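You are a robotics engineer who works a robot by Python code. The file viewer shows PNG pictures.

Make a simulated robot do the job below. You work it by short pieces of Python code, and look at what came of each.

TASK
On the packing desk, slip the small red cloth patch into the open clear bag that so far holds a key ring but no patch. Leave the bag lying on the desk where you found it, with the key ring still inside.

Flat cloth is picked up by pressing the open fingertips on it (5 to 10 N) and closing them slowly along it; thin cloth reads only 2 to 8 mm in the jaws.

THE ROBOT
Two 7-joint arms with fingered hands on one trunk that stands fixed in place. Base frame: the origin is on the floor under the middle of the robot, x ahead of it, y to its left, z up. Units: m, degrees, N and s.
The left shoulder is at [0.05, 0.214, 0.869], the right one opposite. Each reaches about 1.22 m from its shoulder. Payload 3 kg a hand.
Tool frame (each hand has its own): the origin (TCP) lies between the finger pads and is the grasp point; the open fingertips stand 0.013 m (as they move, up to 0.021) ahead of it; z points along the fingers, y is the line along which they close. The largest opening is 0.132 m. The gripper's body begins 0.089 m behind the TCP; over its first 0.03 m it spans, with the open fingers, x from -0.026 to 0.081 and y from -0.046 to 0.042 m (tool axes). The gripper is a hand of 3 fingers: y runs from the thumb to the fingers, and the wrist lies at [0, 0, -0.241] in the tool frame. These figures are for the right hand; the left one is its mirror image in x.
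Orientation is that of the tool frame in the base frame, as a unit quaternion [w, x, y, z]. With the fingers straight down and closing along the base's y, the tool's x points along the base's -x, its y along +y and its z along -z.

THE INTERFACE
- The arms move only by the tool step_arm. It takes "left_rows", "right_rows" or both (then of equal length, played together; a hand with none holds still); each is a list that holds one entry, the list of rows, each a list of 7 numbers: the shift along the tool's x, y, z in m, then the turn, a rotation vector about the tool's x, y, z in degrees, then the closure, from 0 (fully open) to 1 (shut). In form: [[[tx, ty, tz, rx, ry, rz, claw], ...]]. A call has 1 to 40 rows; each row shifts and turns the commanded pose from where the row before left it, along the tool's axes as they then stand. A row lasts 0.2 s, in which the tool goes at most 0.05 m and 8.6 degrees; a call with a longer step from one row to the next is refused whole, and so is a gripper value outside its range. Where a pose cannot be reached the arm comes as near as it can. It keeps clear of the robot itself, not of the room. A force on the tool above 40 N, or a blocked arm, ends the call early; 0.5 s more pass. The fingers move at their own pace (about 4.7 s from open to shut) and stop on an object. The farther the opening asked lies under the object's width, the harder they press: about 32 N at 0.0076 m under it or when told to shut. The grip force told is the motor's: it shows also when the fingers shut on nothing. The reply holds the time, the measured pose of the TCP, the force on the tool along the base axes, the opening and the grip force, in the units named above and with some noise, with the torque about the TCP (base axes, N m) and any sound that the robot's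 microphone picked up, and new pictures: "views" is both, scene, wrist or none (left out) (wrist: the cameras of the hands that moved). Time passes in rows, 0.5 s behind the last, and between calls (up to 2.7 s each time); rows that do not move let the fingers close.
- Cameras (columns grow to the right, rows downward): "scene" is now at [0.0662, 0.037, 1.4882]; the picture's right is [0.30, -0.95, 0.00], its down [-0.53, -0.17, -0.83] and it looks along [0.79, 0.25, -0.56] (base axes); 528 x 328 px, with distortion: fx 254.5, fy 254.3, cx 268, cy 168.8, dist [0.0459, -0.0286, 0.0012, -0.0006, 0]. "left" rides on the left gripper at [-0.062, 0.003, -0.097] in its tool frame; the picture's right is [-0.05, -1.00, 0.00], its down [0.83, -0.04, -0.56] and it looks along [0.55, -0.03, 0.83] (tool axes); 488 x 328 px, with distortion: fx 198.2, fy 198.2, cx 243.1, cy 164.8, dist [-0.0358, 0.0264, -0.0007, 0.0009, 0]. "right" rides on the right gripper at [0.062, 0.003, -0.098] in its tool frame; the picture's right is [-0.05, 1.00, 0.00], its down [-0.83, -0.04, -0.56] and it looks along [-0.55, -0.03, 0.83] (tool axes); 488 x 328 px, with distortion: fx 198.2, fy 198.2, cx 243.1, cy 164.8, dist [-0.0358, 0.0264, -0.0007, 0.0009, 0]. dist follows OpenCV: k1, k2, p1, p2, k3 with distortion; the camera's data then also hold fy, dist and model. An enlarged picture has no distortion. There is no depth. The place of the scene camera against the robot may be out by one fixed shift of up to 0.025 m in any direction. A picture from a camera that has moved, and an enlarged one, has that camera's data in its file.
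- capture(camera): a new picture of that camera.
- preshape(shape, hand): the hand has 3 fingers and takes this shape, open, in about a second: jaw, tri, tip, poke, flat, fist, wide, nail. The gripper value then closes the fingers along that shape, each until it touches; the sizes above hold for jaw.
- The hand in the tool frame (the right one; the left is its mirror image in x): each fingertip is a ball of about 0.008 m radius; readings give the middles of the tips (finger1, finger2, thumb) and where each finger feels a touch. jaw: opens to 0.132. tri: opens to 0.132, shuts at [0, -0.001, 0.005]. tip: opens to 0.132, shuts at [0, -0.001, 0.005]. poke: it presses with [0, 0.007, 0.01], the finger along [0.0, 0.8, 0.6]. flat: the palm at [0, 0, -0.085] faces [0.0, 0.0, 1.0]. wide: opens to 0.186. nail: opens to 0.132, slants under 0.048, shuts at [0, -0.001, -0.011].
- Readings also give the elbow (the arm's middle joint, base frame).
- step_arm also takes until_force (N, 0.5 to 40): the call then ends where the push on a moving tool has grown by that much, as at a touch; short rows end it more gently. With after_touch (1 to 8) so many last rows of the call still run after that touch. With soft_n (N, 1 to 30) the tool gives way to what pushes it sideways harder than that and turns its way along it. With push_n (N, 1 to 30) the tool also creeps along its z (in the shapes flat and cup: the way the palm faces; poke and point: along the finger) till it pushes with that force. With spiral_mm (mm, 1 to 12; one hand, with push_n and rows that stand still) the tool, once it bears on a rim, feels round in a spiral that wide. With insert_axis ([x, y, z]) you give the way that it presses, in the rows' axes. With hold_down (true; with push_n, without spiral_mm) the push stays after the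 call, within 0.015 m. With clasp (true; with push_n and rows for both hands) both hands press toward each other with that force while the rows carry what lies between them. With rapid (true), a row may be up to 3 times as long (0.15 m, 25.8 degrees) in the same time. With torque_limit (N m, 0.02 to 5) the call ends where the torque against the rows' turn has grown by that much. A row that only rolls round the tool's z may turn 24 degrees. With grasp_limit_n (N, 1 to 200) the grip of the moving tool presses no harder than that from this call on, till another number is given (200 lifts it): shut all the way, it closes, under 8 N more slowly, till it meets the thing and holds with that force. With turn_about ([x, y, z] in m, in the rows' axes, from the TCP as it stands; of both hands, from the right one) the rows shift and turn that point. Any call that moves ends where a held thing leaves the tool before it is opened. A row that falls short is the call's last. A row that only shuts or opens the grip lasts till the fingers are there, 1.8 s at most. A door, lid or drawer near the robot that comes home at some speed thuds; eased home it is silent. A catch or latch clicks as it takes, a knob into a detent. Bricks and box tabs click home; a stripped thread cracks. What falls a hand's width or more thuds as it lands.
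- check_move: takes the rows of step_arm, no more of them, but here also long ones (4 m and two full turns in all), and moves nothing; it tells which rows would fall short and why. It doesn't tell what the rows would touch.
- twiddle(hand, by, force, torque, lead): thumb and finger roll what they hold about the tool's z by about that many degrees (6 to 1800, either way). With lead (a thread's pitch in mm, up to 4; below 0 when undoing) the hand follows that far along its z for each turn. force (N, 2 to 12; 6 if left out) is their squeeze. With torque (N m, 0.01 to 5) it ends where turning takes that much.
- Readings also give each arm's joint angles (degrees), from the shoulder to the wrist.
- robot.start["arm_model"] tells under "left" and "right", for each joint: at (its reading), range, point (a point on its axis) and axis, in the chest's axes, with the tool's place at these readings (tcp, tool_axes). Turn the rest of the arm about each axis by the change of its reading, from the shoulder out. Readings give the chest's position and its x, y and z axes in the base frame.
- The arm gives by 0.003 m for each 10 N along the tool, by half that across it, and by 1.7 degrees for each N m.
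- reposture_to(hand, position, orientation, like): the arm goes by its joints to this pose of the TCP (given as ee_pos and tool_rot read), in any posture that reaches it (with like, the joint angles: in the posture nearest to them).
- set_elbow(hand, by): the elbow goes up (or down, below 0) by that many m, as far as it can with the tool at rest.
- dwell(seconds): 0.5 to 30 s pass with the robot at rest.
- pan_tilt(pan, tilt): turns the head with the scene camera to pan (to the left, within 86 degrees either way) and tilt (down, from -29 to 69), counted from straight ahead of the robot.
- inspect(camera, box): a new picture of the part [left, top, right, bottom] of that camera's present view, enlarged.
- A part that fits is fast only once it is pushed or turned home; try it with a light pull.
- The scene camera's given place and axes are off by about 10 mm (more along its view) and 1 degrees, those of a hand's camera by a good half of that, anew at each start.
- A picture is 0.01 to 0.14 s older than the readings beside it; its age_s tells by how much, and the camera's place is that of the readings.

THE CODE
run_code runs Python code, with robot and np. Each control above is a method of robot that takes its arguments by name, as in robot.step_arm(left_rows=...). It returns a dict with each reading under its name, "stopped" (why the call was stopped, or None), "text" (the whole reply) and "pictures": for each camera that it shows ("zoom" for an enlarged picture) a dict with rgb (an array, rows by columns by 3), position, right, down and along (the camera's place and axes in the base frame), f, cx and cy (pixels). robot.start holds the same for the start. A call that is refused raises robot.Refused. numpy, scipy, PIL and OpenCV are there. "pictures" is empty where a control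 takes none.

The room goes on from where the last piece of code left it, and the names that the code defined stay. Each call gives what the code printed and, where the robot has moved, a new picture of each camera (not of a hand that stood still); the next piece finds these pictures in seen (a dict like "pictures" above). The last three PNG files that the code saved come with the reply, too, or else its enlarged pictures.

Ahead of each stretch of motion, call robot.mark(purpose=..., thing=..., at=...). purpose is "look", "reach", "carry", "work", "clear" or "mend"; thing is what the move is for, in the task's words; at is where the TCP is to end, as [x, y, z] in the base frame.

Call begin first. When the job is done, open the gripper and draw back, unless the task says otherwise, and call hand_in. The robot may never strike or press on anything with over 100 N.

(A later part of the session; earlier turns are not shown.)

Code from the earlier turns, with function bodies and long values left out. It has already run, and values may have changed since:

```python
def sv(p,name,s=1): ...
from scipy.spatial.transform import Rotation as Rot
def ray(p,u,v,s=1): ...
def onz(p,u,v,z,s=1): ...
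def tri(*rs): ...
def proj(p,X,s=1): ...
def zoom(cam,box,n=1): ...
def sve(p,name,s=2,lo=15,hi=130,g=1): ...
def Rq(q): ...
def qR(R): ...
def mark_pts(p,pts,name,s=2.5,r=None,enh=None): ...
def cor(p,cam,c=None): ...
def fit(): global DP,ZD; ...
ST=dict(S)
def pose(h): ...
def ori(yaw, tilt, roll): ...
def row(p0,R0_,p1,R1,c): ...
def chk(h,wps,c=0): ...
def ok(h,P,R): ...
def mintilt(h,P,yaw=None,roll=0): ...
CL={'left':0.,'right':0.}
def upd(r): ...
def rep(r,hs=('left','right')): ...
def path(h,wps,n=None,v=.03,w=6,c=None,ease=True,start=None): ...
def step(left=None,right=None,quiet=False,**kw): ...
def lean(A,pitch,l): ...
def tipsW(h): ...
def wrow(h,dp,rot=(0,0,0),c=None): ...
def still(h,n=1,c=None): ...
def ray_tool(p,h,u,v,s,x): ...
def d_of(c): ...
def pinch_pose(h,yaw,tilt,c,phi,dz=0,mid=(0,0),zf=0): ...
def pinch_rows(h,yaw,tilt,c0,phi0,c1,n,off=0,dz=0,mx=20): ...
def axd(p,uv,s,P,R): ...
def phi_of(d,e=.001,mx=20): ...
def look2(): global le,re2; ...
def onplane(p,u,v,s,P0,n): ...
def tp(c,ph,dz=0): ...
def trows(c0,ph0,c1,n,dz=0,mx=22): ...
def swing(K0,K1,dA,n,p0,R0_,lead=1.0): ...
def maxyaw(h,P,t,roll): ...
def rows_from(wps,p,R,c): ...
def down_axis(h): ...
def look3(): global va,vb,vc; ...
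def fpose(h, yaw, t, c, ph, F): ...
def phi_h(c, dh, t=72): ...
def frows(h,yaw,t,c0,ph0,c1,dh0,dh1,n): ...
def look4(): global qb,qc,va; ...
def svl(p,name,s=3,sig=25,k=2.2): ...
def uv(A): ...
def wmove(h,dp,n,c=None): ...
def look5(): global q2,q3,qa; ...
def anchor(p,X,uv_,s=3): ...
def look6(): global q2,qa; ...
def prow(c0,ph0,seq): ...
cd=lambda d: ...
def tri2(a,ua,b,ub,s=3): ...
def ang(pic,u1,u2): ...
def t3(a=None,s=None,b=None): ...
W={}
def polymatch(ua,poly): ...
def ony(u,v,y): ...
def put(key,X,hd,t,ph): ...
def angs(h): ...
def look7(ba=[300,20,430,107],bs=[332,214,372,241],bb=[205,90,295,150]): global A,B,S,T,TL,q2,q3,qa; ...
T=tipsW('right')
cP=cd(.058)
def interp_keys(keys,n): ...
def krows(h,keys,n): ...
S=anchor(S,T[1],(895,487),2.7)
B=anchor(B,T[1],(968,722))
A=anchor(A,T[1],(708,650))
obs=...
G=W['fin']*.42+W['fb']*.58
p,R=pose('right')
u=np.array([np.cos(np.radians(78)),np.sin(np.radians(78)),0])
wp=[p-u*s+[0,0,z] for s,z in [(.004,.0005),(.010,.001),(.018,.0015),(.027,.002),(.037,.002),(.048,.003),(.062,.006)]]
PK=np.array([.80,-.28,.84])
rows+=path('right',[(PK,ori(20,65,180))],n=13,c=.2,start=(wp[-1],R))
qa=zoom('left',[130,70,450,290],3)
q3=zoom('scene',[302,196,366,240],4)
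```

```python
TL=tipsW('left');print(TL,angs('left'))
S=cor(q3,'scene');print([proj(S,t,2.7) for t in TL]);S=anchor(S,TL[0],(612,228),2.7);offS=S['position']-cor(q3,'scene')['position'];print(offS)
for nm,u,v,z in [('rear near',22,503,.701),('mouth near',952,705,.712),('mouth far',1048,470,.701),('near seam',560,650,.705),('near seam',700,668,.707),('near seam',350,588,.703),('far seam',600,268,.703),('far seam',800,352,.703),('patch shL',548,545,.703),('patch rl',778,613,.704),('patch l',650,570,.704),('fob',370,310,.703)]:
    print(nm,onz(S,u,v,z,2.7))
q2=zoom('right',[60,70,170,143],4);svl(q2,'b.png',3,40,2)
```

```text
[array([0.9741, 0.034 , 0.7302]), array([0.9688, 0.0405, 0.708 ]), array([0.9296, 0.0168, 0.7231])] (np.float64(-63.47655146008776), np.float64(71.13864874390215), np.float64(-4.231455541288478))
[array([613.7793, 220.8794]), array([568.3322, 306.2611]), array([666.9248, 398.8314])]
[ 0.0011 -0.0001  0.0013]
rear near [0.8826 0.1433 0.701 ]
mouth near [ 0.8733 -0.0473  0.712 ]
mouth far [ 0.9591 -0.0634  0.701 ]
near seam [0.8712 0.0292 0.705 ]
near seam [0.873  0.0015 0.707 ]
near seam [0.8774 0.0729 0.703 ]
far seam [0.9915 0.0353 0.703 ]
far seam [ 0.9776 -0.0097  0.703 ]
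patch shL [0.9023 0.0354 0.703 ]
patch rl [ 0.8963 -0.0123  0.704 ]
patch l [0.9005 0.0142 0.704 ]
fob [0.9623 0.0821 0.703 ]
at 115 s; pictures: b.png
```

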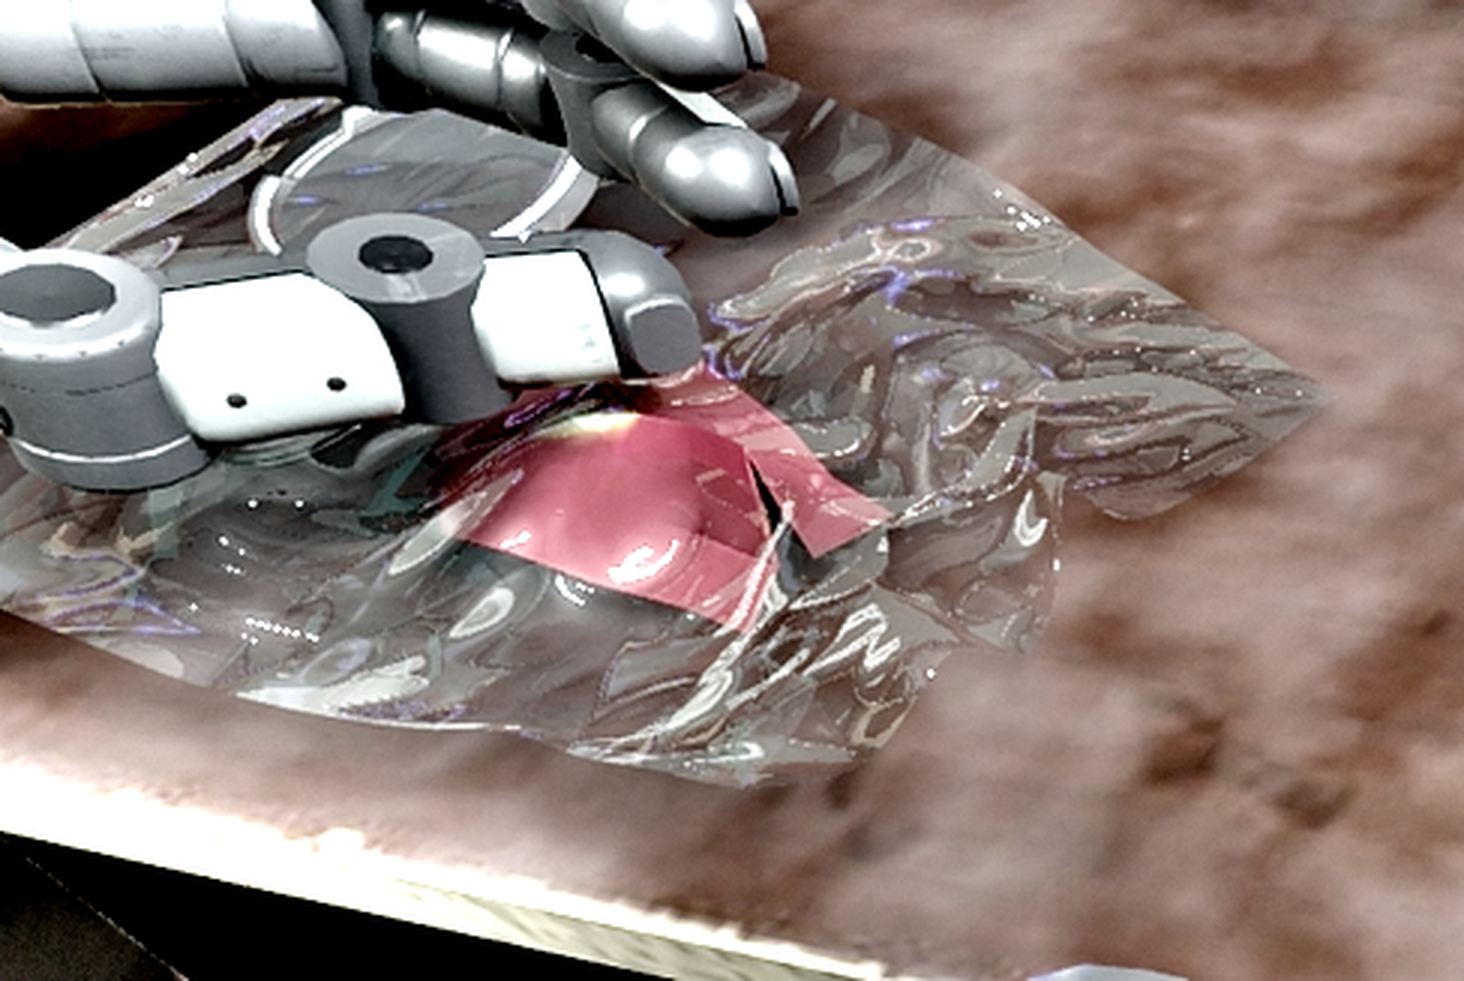

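```python
pl,Rl=pose('left');hl,tl,phl=angs('left')
c1=cd(.0955);ph1=phi_h(c1,.0014,72)
mid=(np.array([.969,.043])+np.array([.8858,-.005]))/2
Ps,Rs=pinch_pose('left',-60,72,c1,ph1,dz=0,mid=mid,zf=.7075)
print(Ps,ph1)
rows=[row(pl,Rl,pl+[0,0,.005],Rl,CL['left']-.02),row(pl+[0,0,.005],Rl,pl+[-.002,-.001,.012],Rl,CL['left']-.06)]
CL['left']-=.06
rows+=path('left',[(Ps+[0,0,.015],Rs)],n=8,c=c1,start=(pl+[-.002,-.001,.012],Rl),ease=False)
rows+=[row(Ps+[0,0,.015],Rs,Ps+[0,0,.009],Rs,c1)]
print(robot.check_move(left_rows=[rows])['text'])
robot.mark(purpose='reach',thing='clear bag',at=[float(x) for x in Ps])
r=step(left=rows);print(tipsW('left'))
q3=zoom('scene',[302,196,366,240],4);svl(q3,'c.png',2.7,40,1.8)
q2=zoom('right',[50,70,170,150],4);svl(q2,'b.png',3,40,2)
```

```text
[0.926  0.021  0.7153] 6.473417292503893
every row is in reach
left fingertips at the last pose, as now bent (base frame): [[0.949, 0.023, 0.734], [0.948, 0.032, 0.712], [0.906, 0.007, 0.719]]
stopped: None t 117.3
left {'ee_pos': [0.9232, 0.0217, 0.7222], 'tool_rot': [0.523, 0.441, 0.678, -0.269], 'force': [0.3, -0.4, -0.1], 'torque': [0.01, 0.0, 0.0], 'width': 0.0786, 'finger_force': 0.1, 'shape': 'jaw', 'fingertips': [[-0.012, 0.0476, 0.0061], [0.012, 0.047, 0.0063], [0.0002, -0.0476, 0.0056]], 'joint angles': [5.6, 31.0, 0.5, 8.6, 88.9, 20.3, -39.4], "joints allow a turn about the tool's z of": [160.0, -210.0]}
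[array([0.9687, 0.0351, 0.7363]), array([0.9667, 0.0422, 0.7134]), array([ 0.884 , -0.0051,  0.7157])]
at 117 s; pictures: scene, left, c.png, b.png
```

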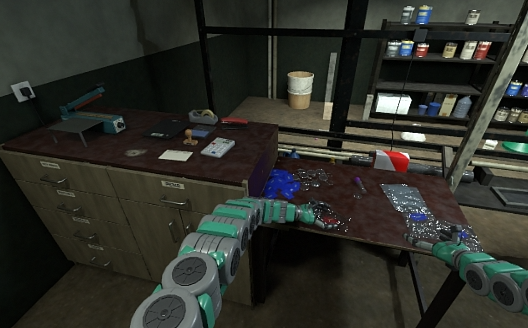

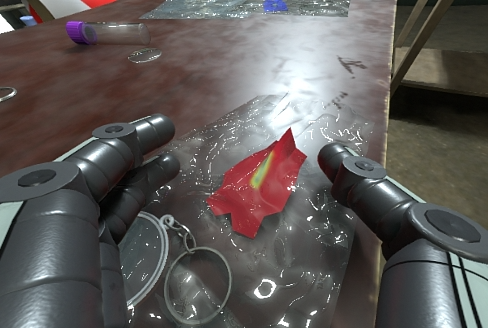

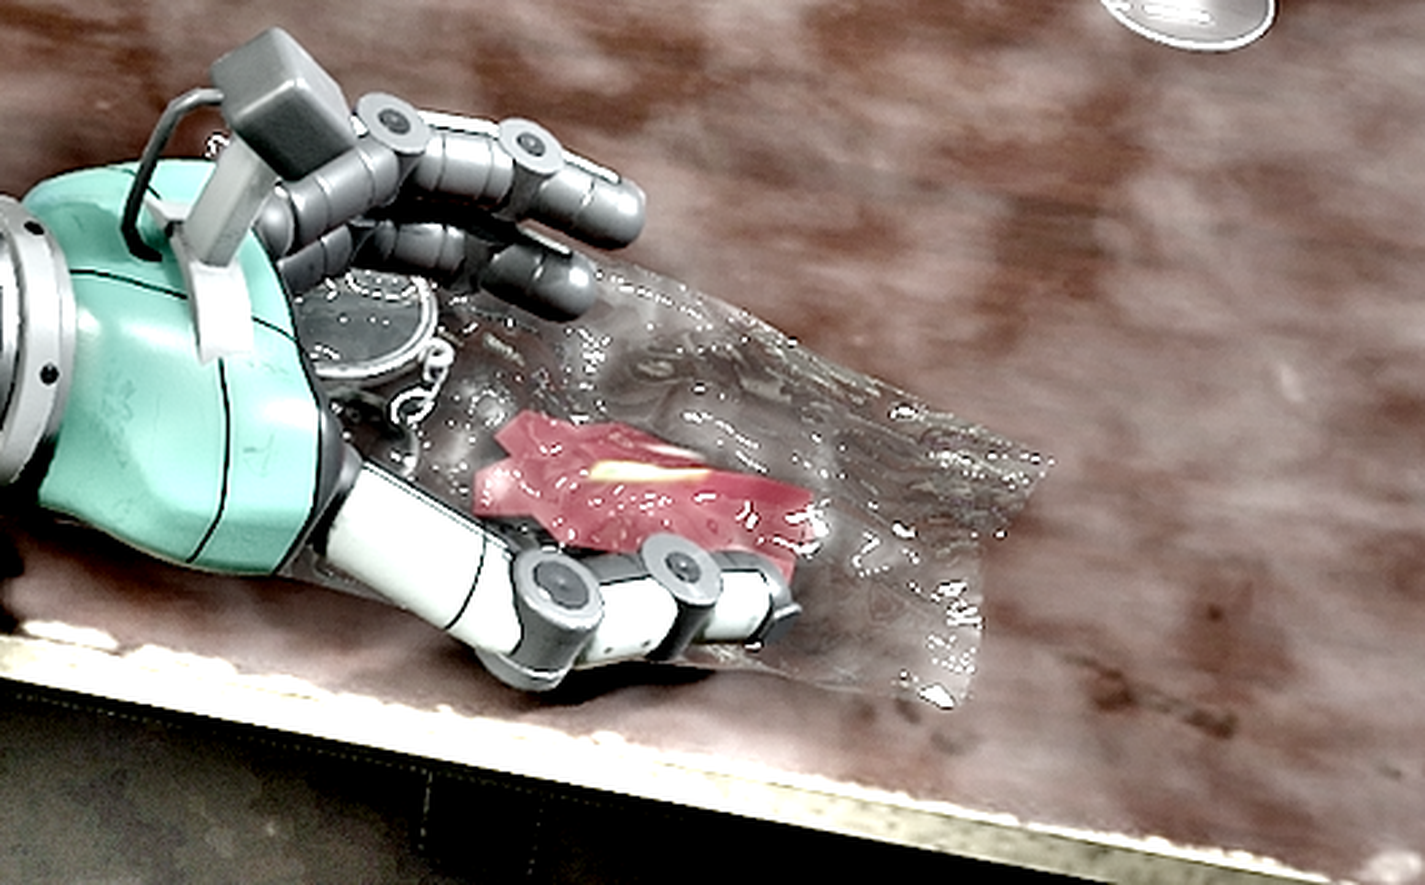

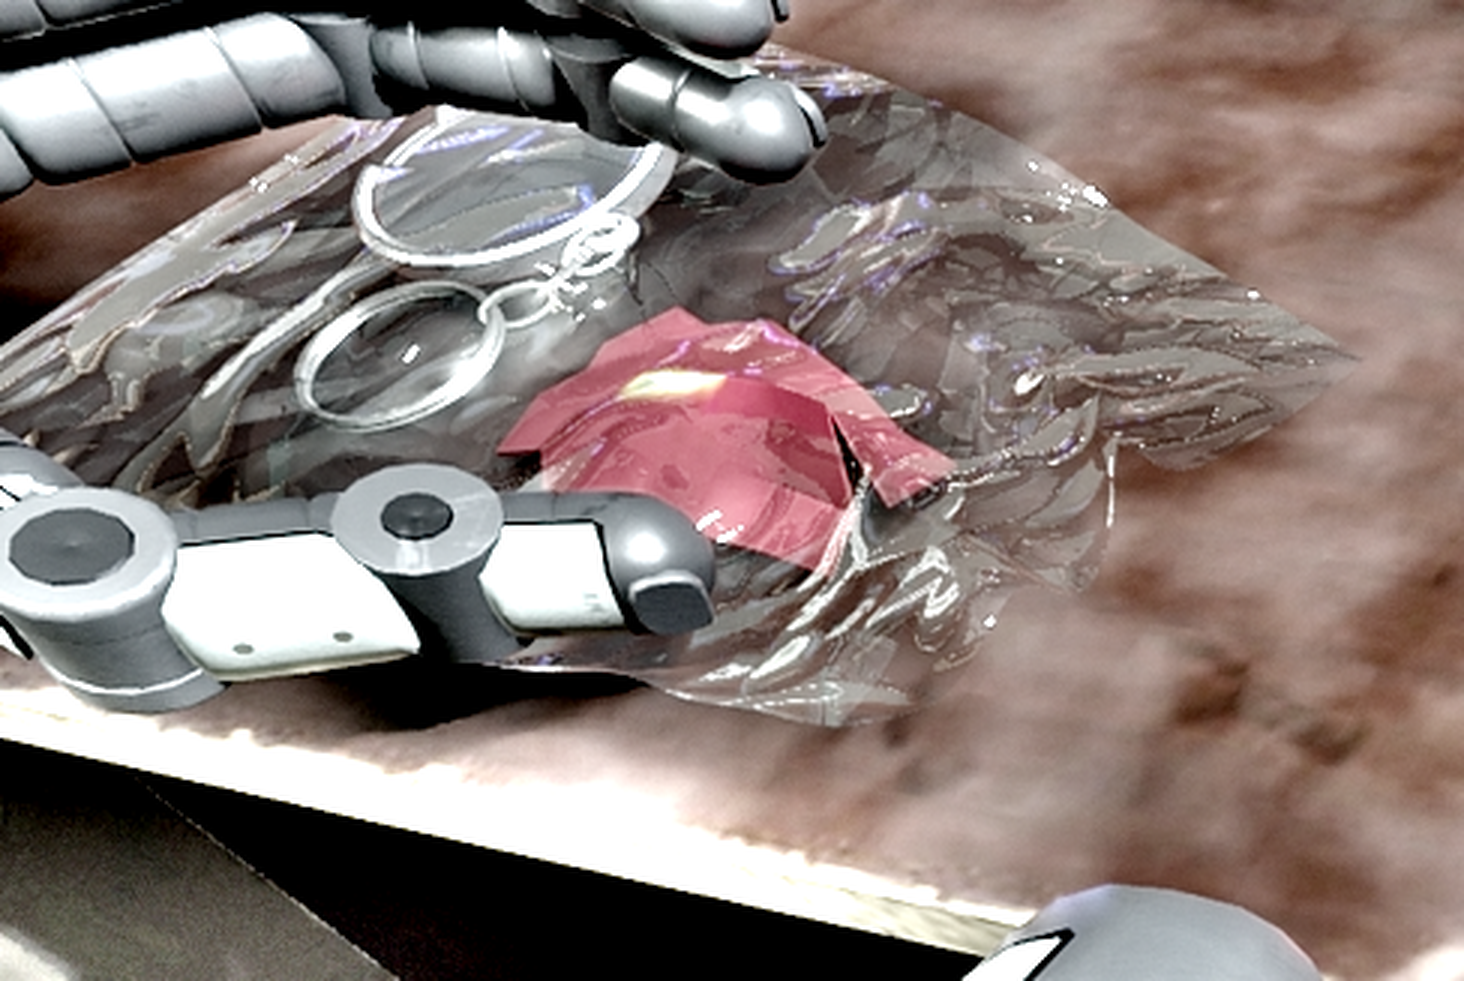

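```python
r=step(left=wmove('left',[.002,0,-.006],2)+wmove('left',[0,0,-.003],2)+still('left',1));print(tipsW('left'),r.get('left_touch'))
pl,Rl=pose('left');TL=tipsW('left');K=(TL[1]+TL[2])/2;K[2]=0
for dA,K1 in [(60,[.985,.015,0]),(70,[.985,.015,0]),(80,[.985,.02,0])]:
    lw=swing(K,np.array(K1),dA,14,pl,Rl);print(dA,robot.check_move(left_rows=[rows_from(lw,pl,Rl,c1)])['text'][:200])
```

```text
stopped: None t 118.6
left {'ee_pos': [0.9284, 0.021, 0.7156], 'tool_rot': [0.524, 0.444, 0.677, -0.267], 'force': [-0.4, -0.5, 3.1], 'torque': [0.08, -0.13, -0.03], 'width': 0.0782, 'finger_force': 0.1, 'shape': 'jaw', 'fingertips': [[-0.012, 0.0476, 0.0061], [0.0119, 0.0466, 0.0058], [0.0002, -0.0476, 0.0056]], 'joint angles': [5.5, 31.7, 0.5, 7.8, 88.4, 20.3, -38.5], "joints allow a turn about the tool's z of": [150.0, -210.0]}
[array([0.9739, 0.0342, 0.73  ]), array([0.9714, 0.0416, 0.7074]), array([ 0.8892, -0.0056,  0.7087])] None
60 every row is in reach
left fingertips at the last pose, as now bent (base frame): [[0.992, 0.061, 0.728], [0.984, 0.064, 0.705], [0.983, -0.032, 0.707]]
70 left hand would fall short: row 13, 14 (row 13: joint 2, 5 at its end (1 is at the shoulder); short by 0.004 m and 5.0 degrees; another posture of the arm reaches the last pose)
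left fingertips at the
80 left hand would fall short: row 12, 13, 14 (row 12: joint 2, 5 at its end (1 is at the shoulder); short by 0.004 m and 5.0 degrees; another posture of the arm reaches the last pose)
left fingertips at
at 119 s; pictures: scene, left
```

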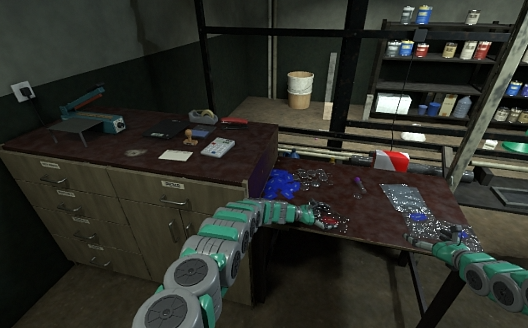

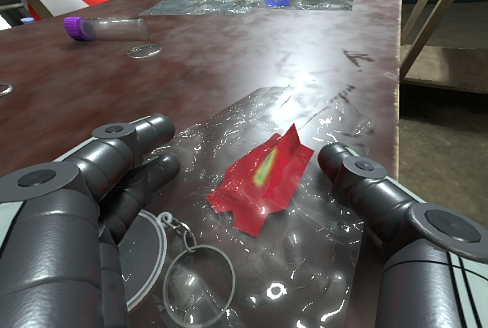

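```python
r=step(left=[wrow('left',[0,0,-.0005],(0,0,.4))]*2);print(tipsW('left'),r.get('left_touch'))
print([ (j['range']) for j in robot.start['arm_model']['left']['joints']] if 'joints' in robot.start['arm_model']['left'] else robot.start['arm_model']['left'])
```

```text
stopped: None t 119.5
left {'ee_pos': [0.9277, 0.021, 0.7143], 'tool_rot': [0.524, 0.448, 0.674, -0.265], 'force': [1.1, 0.0, 7.2], 'torque': [-0.15, 0.11, 0.04], 'width': 0.0792, 'finger_force': 0.1, 'shape': 'jaw', 'fingertips': [[-0.012, 0.0476, 0.0061], [0.0115, 0.0484, 0.0051], [0.0001, -0.048, 0.0046]], 'touch': [None, None, [0.006, -0.0507, 0.0108]], 'joint angles': [5.6, 31.7, 0.4, 7.9, 88.3, 20.4, -39.2], "joints allow a turn about the tool's z of": [150.0, -210.0]}
[array([0.9731, 0.0338, 0.7291]), array([0.9722, 0.0427, 0.7073]), array([ 0.8875, -0.0048,  0.7074])] [None, None, [0.006, -0.0507, 0.0108]]
{'at': [6.82, 8.04, -4.67, 22.63, 9.36, 21.8, 84.46], 'range': [[-141.0, 141.0], [-24.0, 37.0], [-36.0, 36.0], [-17.0, 37.0], [-164.0, 164.0], [-39.0, 39.0], [-172.0, 172.0]], 'point': [[0.05, 0.2138, -0.085], [0.0813, 0.2175, 0.1478], [0.1434, 0.2187, 0.2859], [0.3777, 0.2096, 0.4283], [0.446, 0.2179, 0.3967], [0.5849, 0.2347, 0.2442], [0.5848, 0.2347, 0.1842]], 'axis': [[0.0, 0.0, 1.0], [-0.3563, 2.9788, 0.0], [-1.8126, -0.2168, 0.8169], [-0.2058, 3.9506, 0.5919], [-0.9024, -0.1094, 0.4167], [-0.361, 2.9782, 0.0004], [0.0002, -0.0001, 1.0]], 'slides': [False, False, False, False, False, False, False], 'tcp': [0.5848, 0.2348, 0.0029], 'tool_axes': [[-0.9997, -0.0239, 0.0002], [-0.0239, 0.9997, 0.0001], [-0.0002, 0.0001, -1.0]]}
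at 120 s; pictures: scene
```

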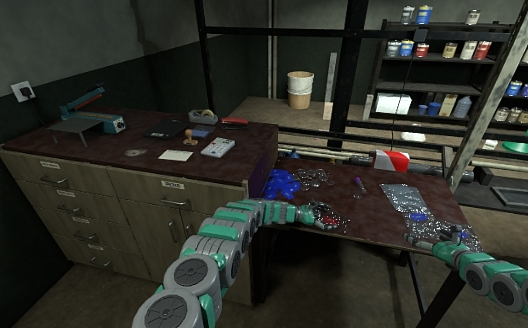

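```python
pl,Rl=pose('left');TL=tipsW('left');K=(TL[1]+TL[2])/2;K[2]=0
def eswing(K0,K1,dA,n,p0,R0):
    wt=np.ones(n);wt[[0,-1]]=.35;wt[[1,-2]]=.7;w=[]
    for s in np.cumsum(wt)/wt.sum():
        Rz=Rot.from_euler('z',dA*s,degrees=True).as_matrix()
        w.append((K0+(K1-K0)*s+Rz@(p0-K0),Rz@R0))
    return w
lw=eswing(K,np.array([.98,.014,0]),55,15,pl,Rl)
rows=rows_from(lw,pl,Rl,c1);rows[0][5]-=.2
robot.mark(purpose='carry',thing='clear bag back to its place',at=[float(x) for x in lw[-1][0]])
r=step(left=rows,push_n=6,insert_axis=down_axis('left'));print(tipsW('left'),angs('left'))
q3=zoom('scene',[300,188,364,232],4);svl(q3,'c.png',2.7,40,1.8)
q2=zoom('right',[50,50,190,143],4);svl(q2,'b.png',3,40,2)
```

```text
stopped: None t 123.1
left {'ee_pos': [0.9771, 0.0128, 0.7155], 'tool_rot': [0.586, 0.089, 0.806, 0.005], 'force': [-1.4, 0.1, 3.3], 'torque': [-0.05, 0.06, -0.02], 'width': 0.0789, 'finger_force': 0.1, 'shape': 'jaw', 'fingertips': [[-0.012, 0.0476, 0.0061], [0.0115, 0.0484, 0.0051], [0.0001, -0.048, 0.0046]], 'joint angles': [-53.3, 31.2, 26.6, 9.8, 164.3, 7.9, -81.4], "joints allow a turn about the tool's z of": [140.0, -250.0]}
[array([0.993 , 0.0573, 0.7302]), array([0.9851, 0.0617, 0.7085]), array([ 0.9748, -0.0349,  0.7086])] (np.float64(-5.812317899398075), np.float64(71.7098593985185), np.float64(6.790037850820262))
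at 123 s; pictures: scene, left, c.png, b.png
```

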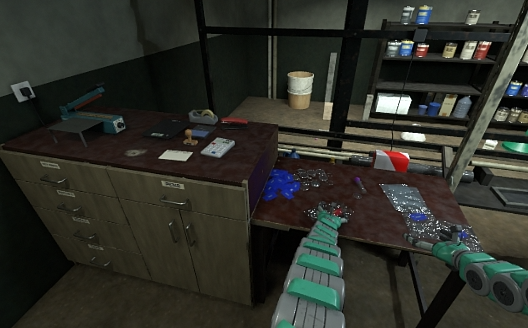

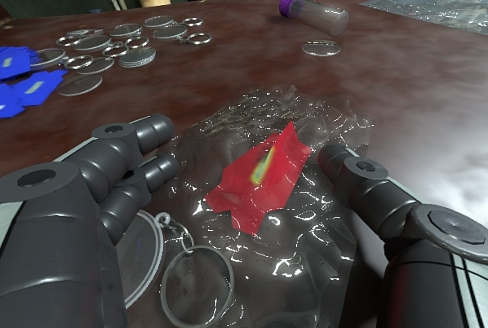

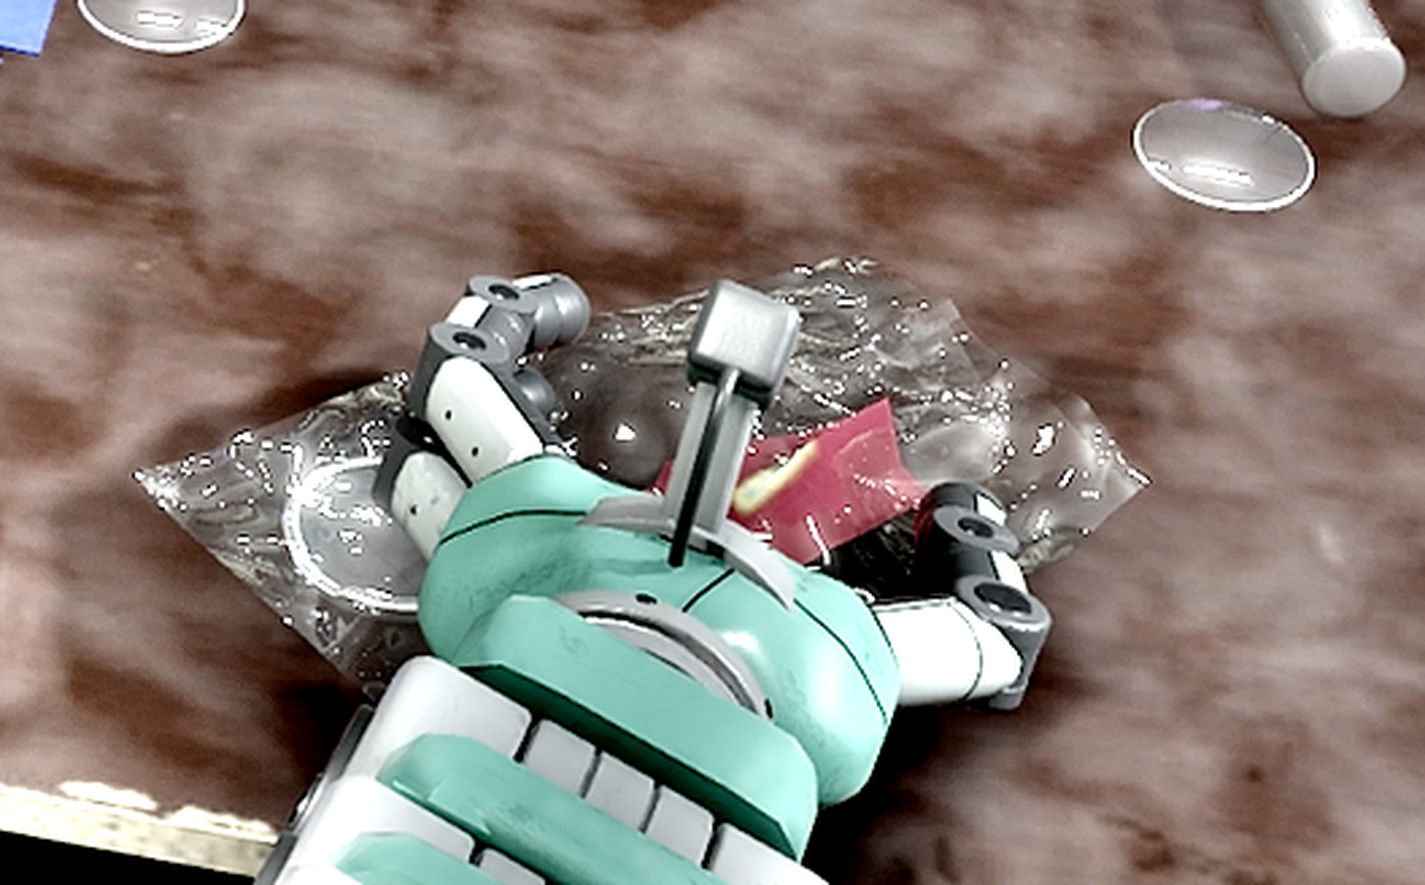

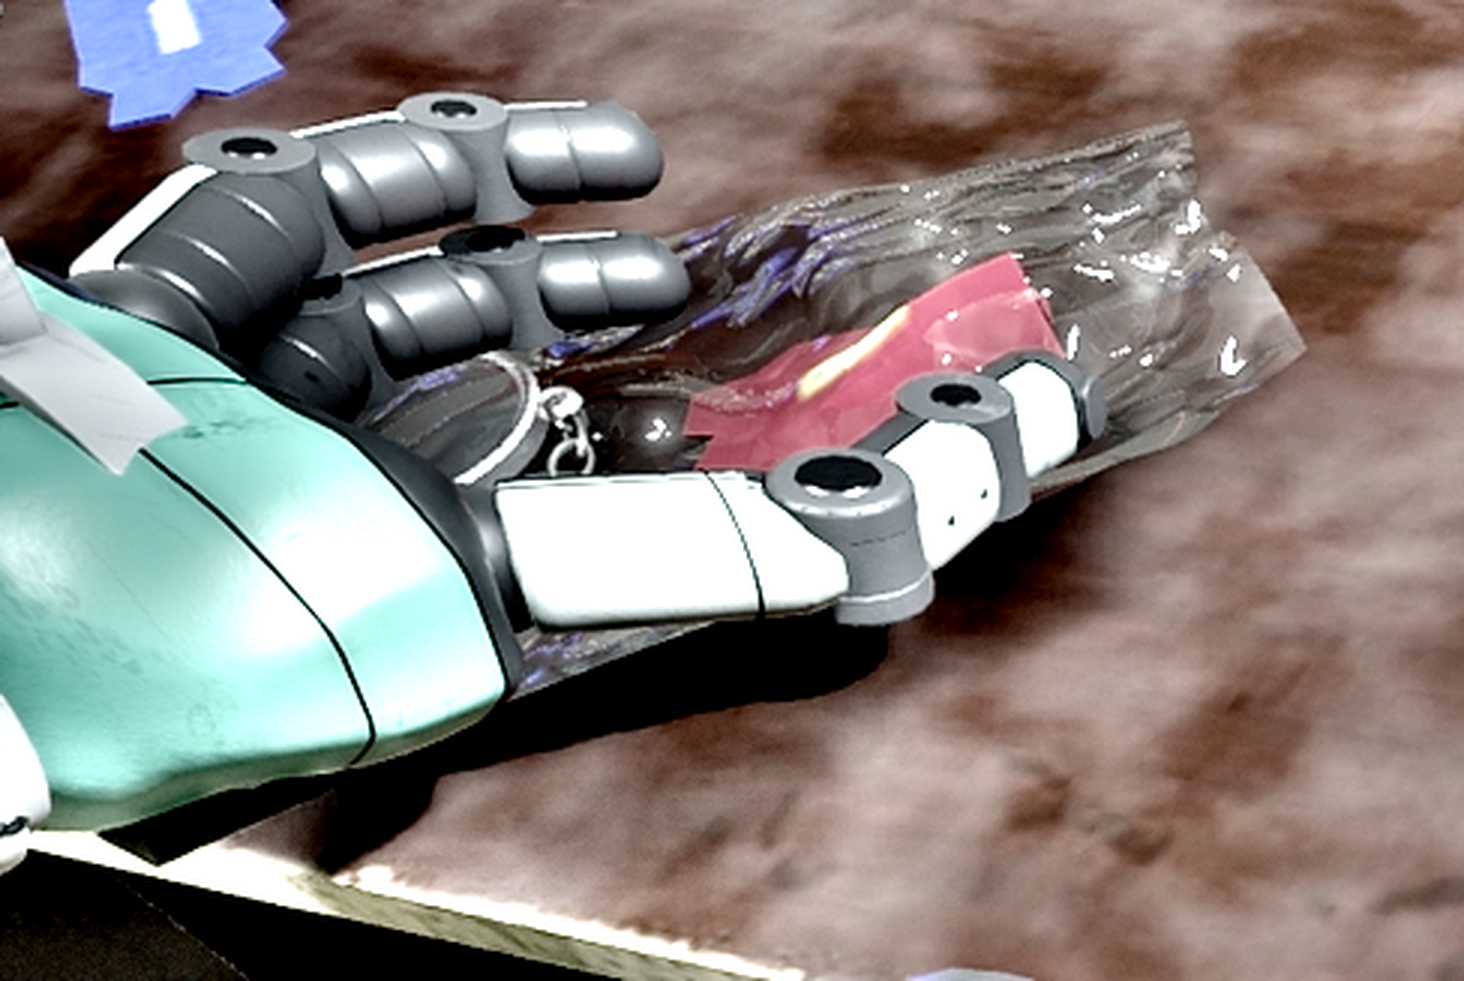

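```python
pl,Rl=pose('left');TL=tipsW('left');Kn=(TL[1]+TL[2])/2;Kn[2]=0
S=cor(q3,'scene');S['position']=S['position']+offS
Rz=Rot.from_euler('z',54,degrees=True).as_matrix()
now=lambda x,y:(Kn+Rz@(np.array([x,y,0])-K))[:2]
print('mouth near',onz(S,1152,480,.714,2.7),now(.8733,-.0473),'mouth far',onz(S,872,258,.701,2.7),now(.959,-.0634),'rear far',onz(S,133,472,.701,2.7),now(1.012,.12),'rl',onz(S,935,495,.704,2.7),now(.8963,-.0123))
th,fi=now(.890,.050),now(.968,.019);mid=(th+fi)/2;dd=np.linalg.norm(th-fi);print(th,fi,mid,dd,np.degrees(np.arctan2(*(fi-th)[::-1]))-90)
c2=cd(dd);ph2=phi_h(c2,.0006,72)
Ps,Rs=pinch_pose('left',-56.5,72,c2,ph2,dz=0,mid=mid,zf=.7075)
up=pl+[0,0,.02]
rows=[row(pl,Rl,pl+[0,0,.007],Rl,c1),row(pl+[0,0,.007],Rl,up,Rl,c1)]
rows+=path('left',[(Ps+[0,0,.02],Rs)],n=10,c=c2,start=(up,Rl))
rows+=[row(Ps+[0,0,.02],Rs,Ps+[0,0,.011],Rs,c2)]
print(robot.check_move(left_rows=[rows])['text'])
```

```text
mouth near [ 0.9965 -0.0728  0.714 ] [ 1.0003 -0.0713] mouth far [ 1.0694 -0.0091  0.701 ] [ 1.0637 -0.0115] rear far [0.9455 0.1407 0.701 ] [0.9465 0.1392] rl [ 0.9887 -0.0289  0.704 ] [ 0.9856 -0.0321]
[ 0.9314 -0.0006] [1.0024 0.0443] [0.9669 0.0218] 0.08393449827097313 -57.67464911902415
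every row is in reach
left fingertips at the last pose, as now bent (base frame): [[1.008, 0.04, 0.74], [1.007, 0.049, 0.718], [0.926, -0.003, 0.717]]
at 123 s; pictures: scene
```

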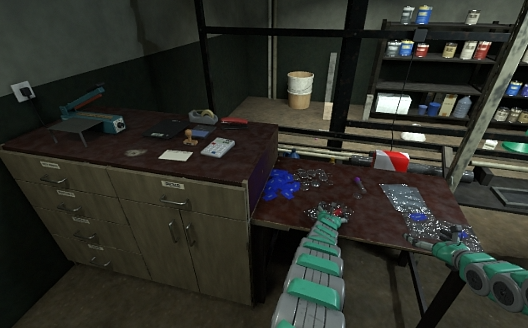

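```python
robot.mark(purpose='reach',thing='clear bag',at=[float(x) for x in Ps])
r=step(left=rows);print(tipsW('left'),angs('left'))
q3=zoom('scene',[300,188,364,232],4);svl(q3,'c.png',2.7,40,1.8)
```

```text
stopped: None t 126.5
left {'ee_pos': [0.9642, 0.0259, 0.7244], 'tool_rot': [0.536, 0.429, 0.686, -0.24], 'force': [0.3, -0.4, -0.2], 'torque': [0.01, 0.0, -0.01], 'width': 0.0664, 'finger_force': 0.1, 'shape': 'jaw', 'fingertips': [[-0.0122, 0.0407, 0.005], [0.0123, 0.0407, 0.0048], [0.0003, -0.0418, 0.004]], 'joint angles': [-1.9, 33.0, 5.0, 5.1, 86.9, 19.9, -32.0], "joints allow a turn about the tool's z of": [150.0, -200.0]}
[array([1.002 , 0.0389, 0.7397]), array([1.0005, 0.0472, 0.7166]), array([0.9309, 0.0013, 0.7174])] (np.float64(-56.141378977388996), np.float64(71.9476566184188), np.float64(7.8994127385038455))
at 127 s; pictures: scene, left, c.png
```

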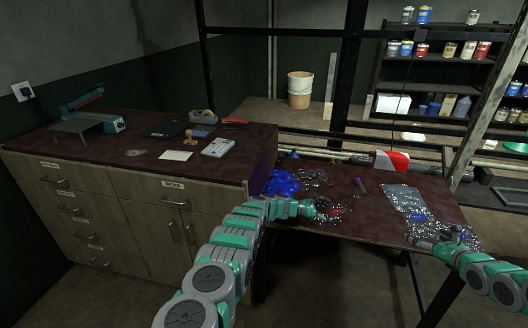

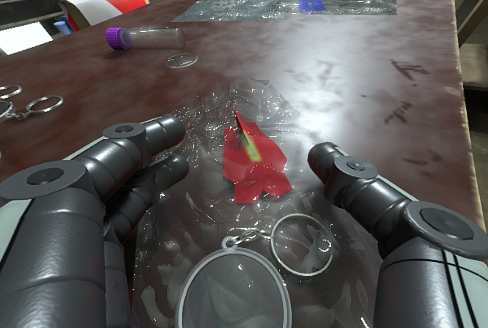

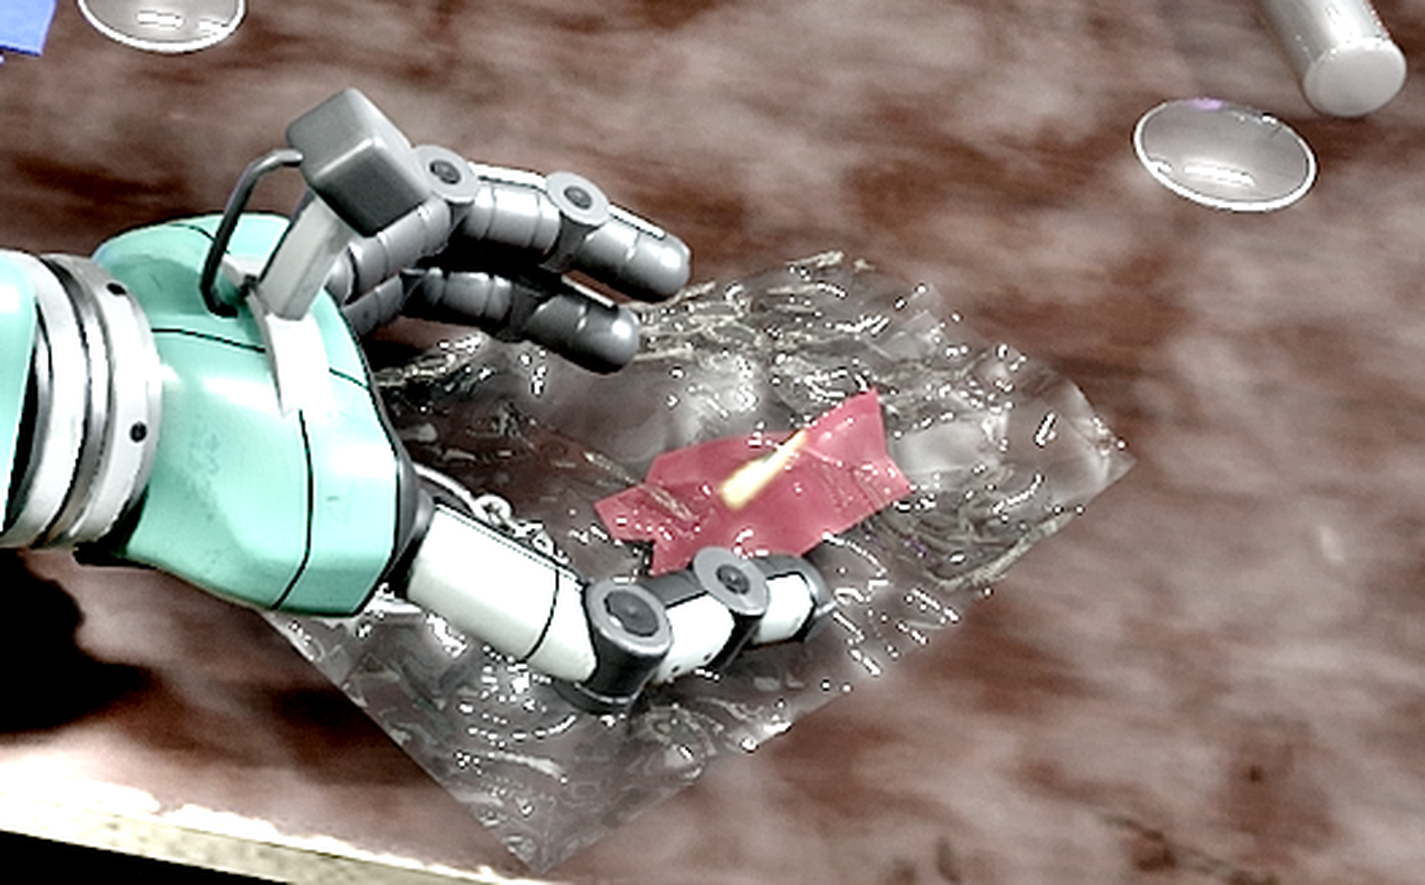

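```python
S=cor(q3,'scene');S['position']=S['position']+offS
C=np.array([onz(S,540,872,.701,2.7),[.9455,.1407,.701],onz(S,1137,461,.714,2.7),onz(S,850,250,.701,2.7)])[:,:2];print(C)
C0=np.array([[.917,-.060],[.893,.073],[1.105,-.027],[1.083,.105]])
a=C-C.mean(0);b=C0-C0.mean(0);dA=np.degrees(np.arctan2((a[:,0]*b[:,1]-a[:,1]*b[:,0]).sum(),(a*b).sum()));print(dA,C.mean(0))
r=step(left=wmove('left',[0,-.001,-.0085],2)+wmove('left',[0,0,-.0037],3)+still('left',1));print(tipsW('left'),r.get('left_touch'))
pl,Rl=pose('left');TL=tipsW('left');K=(TL[1]+TL[2])/2;K[2]=0
for d_ in (dA,dA-2,dA-4):
    Rz=Rot.from_euler('z',d_,degrees=True).as_matrix();K1=np.r_[C0.mean(0),0]+Rz@(K-np.r_[C.mean(0),0])
    lw=eswing(K,K1,d_,15,pl,Rl);print(d_,K1,robot.check_move(left_rows=[rows_from(lw,pl,Rl,c2)])['text'][:200])
```

```text
[[ 0.8549  0.0387]
 [ 0.9455  0.1407]
 [ 1.0018 -0.0694]
 [ 1.0709 -0.0039]]
52.91156827256711 [0.9683 0.0265]
stopped: None t 127.8
left {'ee_pos': [0.9656, 0.024, 0.714], 'tool_rot': [0.537, 0.429, 0.685, -0.242], 'force': [-0.4, -0.5, 5.8], 'torque': [-0.11, 0.16, 0.0], 'width': 0.0664, 'finger_force': 0.0, 'shape': 'jaw', 'fingertips': [[-0.0122, 0.0407, 0.005], [0.0123, 0.0407, 0.0048], [0.0003, -0.0418, 0.004]], 'touch': [None, None, [0.0052, -0.0462, 0.0116]], 'joint angles': [-1.8, 33.8, 4.8, 4.4, 87.0, 20.0, -31.0], "joints allow a turn about the tool's z of": [150.0, -200.0]}
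[array([1.0034, 0.037 , 0.7292]), array([1.0019, 0.0452, 0.7062]), array([ 0.9323, -0.0006,  0.7071])] [None, None, [0.0052, -0.0462, 0.0116]]
52.91156827256711 [1.0022 0.0193 0.    ] every row is in reach
left fingertips at the last pose, as now bent (base frame): [[1.011, 0.057, 0.728], [1.004, 0.061, 0.705], [0.999, -0.023, 0.706]]
50.91156827256711 [1.0021 0.0192 0.    ] every row is in reach
left fingertips at the last pose, as now bent (base frame): [[1.013, 0.057, 0.728], [1.006, 0.061, 0.705], [0.998, -0.023, 0.705]]
48.91156827256711 [1.0019 0.0191 0.    ] every row is in reach
left fingertips at the last pose, as now bent (base frame): [[1.014, 0.056, 0.728], [1.007, 0.06, 0.705], [0.996, -0.023, 0.706]]
at 128 s; pictures: scene, left
```

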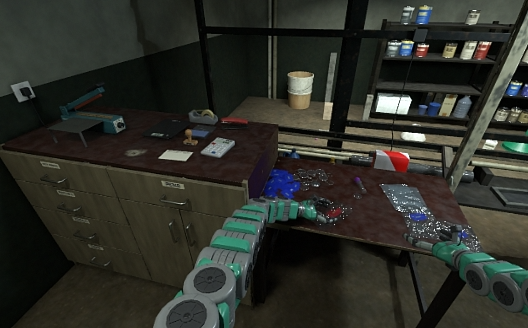

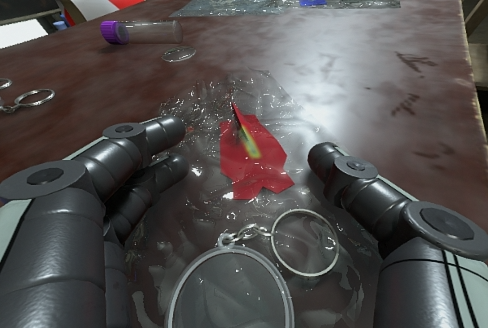

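```python
Rz=Rot.from_euler('z',dA,degrees=True).as_matrix();K1=np.r_[C0.mean(0),0]+Rz@(K-np.r_[C.mean(0),0])+[.001,0,0]
lw=eswing(K,K1,dA,15,pl,Rl)
rows=[wrow('left',[0,0,0],(0,0,-.35))]+rows_from(lw,pl,Rl,c2)
robot.mark(purpose='carry',thing='clear bag back to its place',at=[float(x) for x in lw[-1][0]])
r=step(left=rows,push_n=6,insert_axis=down_axis('left'));print(tipsW('left'),angs('left'))
q3=zoom('scene',[298,186,362,230],4);svl(q3,'c.png',2.7,40,1.8)
q2=zoom('right',[50,45,190,138],4);svl(q2,'b.png',3,40,2)
qa=zoom('left',[140,50,360,200],3);svl(qa,'a.png',3,40,1.6)
```

```text
stopped: None t 131.5
left {'ee_pos': [0.9995, 0.0194, 0.7144], 'tool_rot': [0.588, 0.078, 0.805, 0.02], 'force': [-0.1, 0.4, 5.6], 'torque': [-0.22, 0.0, -0.01], 'width': 0.0664, 'finger_force': 0.0, 'shape': 'jaw', 'fingertips': [[-0.0122, 0.0407, 0.005], [0.0123, 0.0407, 0.0048], [0.0003, -0.0418, 0.004]], 'touch': [None, None, [0.0055, -0.0462, 0.0122]], 'joint angles': [-57.0, 35.5, 27.4, 4.7, 159.3, 4.0, -64.5], "joints allow a turn about the tool's z of": [130.0, -240.0]}
[array([1.012 , 0.0575, 0.7294]), array([1.0046, 0.0611, 0.7064]), array([ 0.9989, -0.0221,  0.7077])] (np.float64(-3.58627904993008), np.float64(72.06805635789529), np.float64(7.482449062959981))
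at 131 s; pictures: scene, left, c.png, b.png, a.png
```

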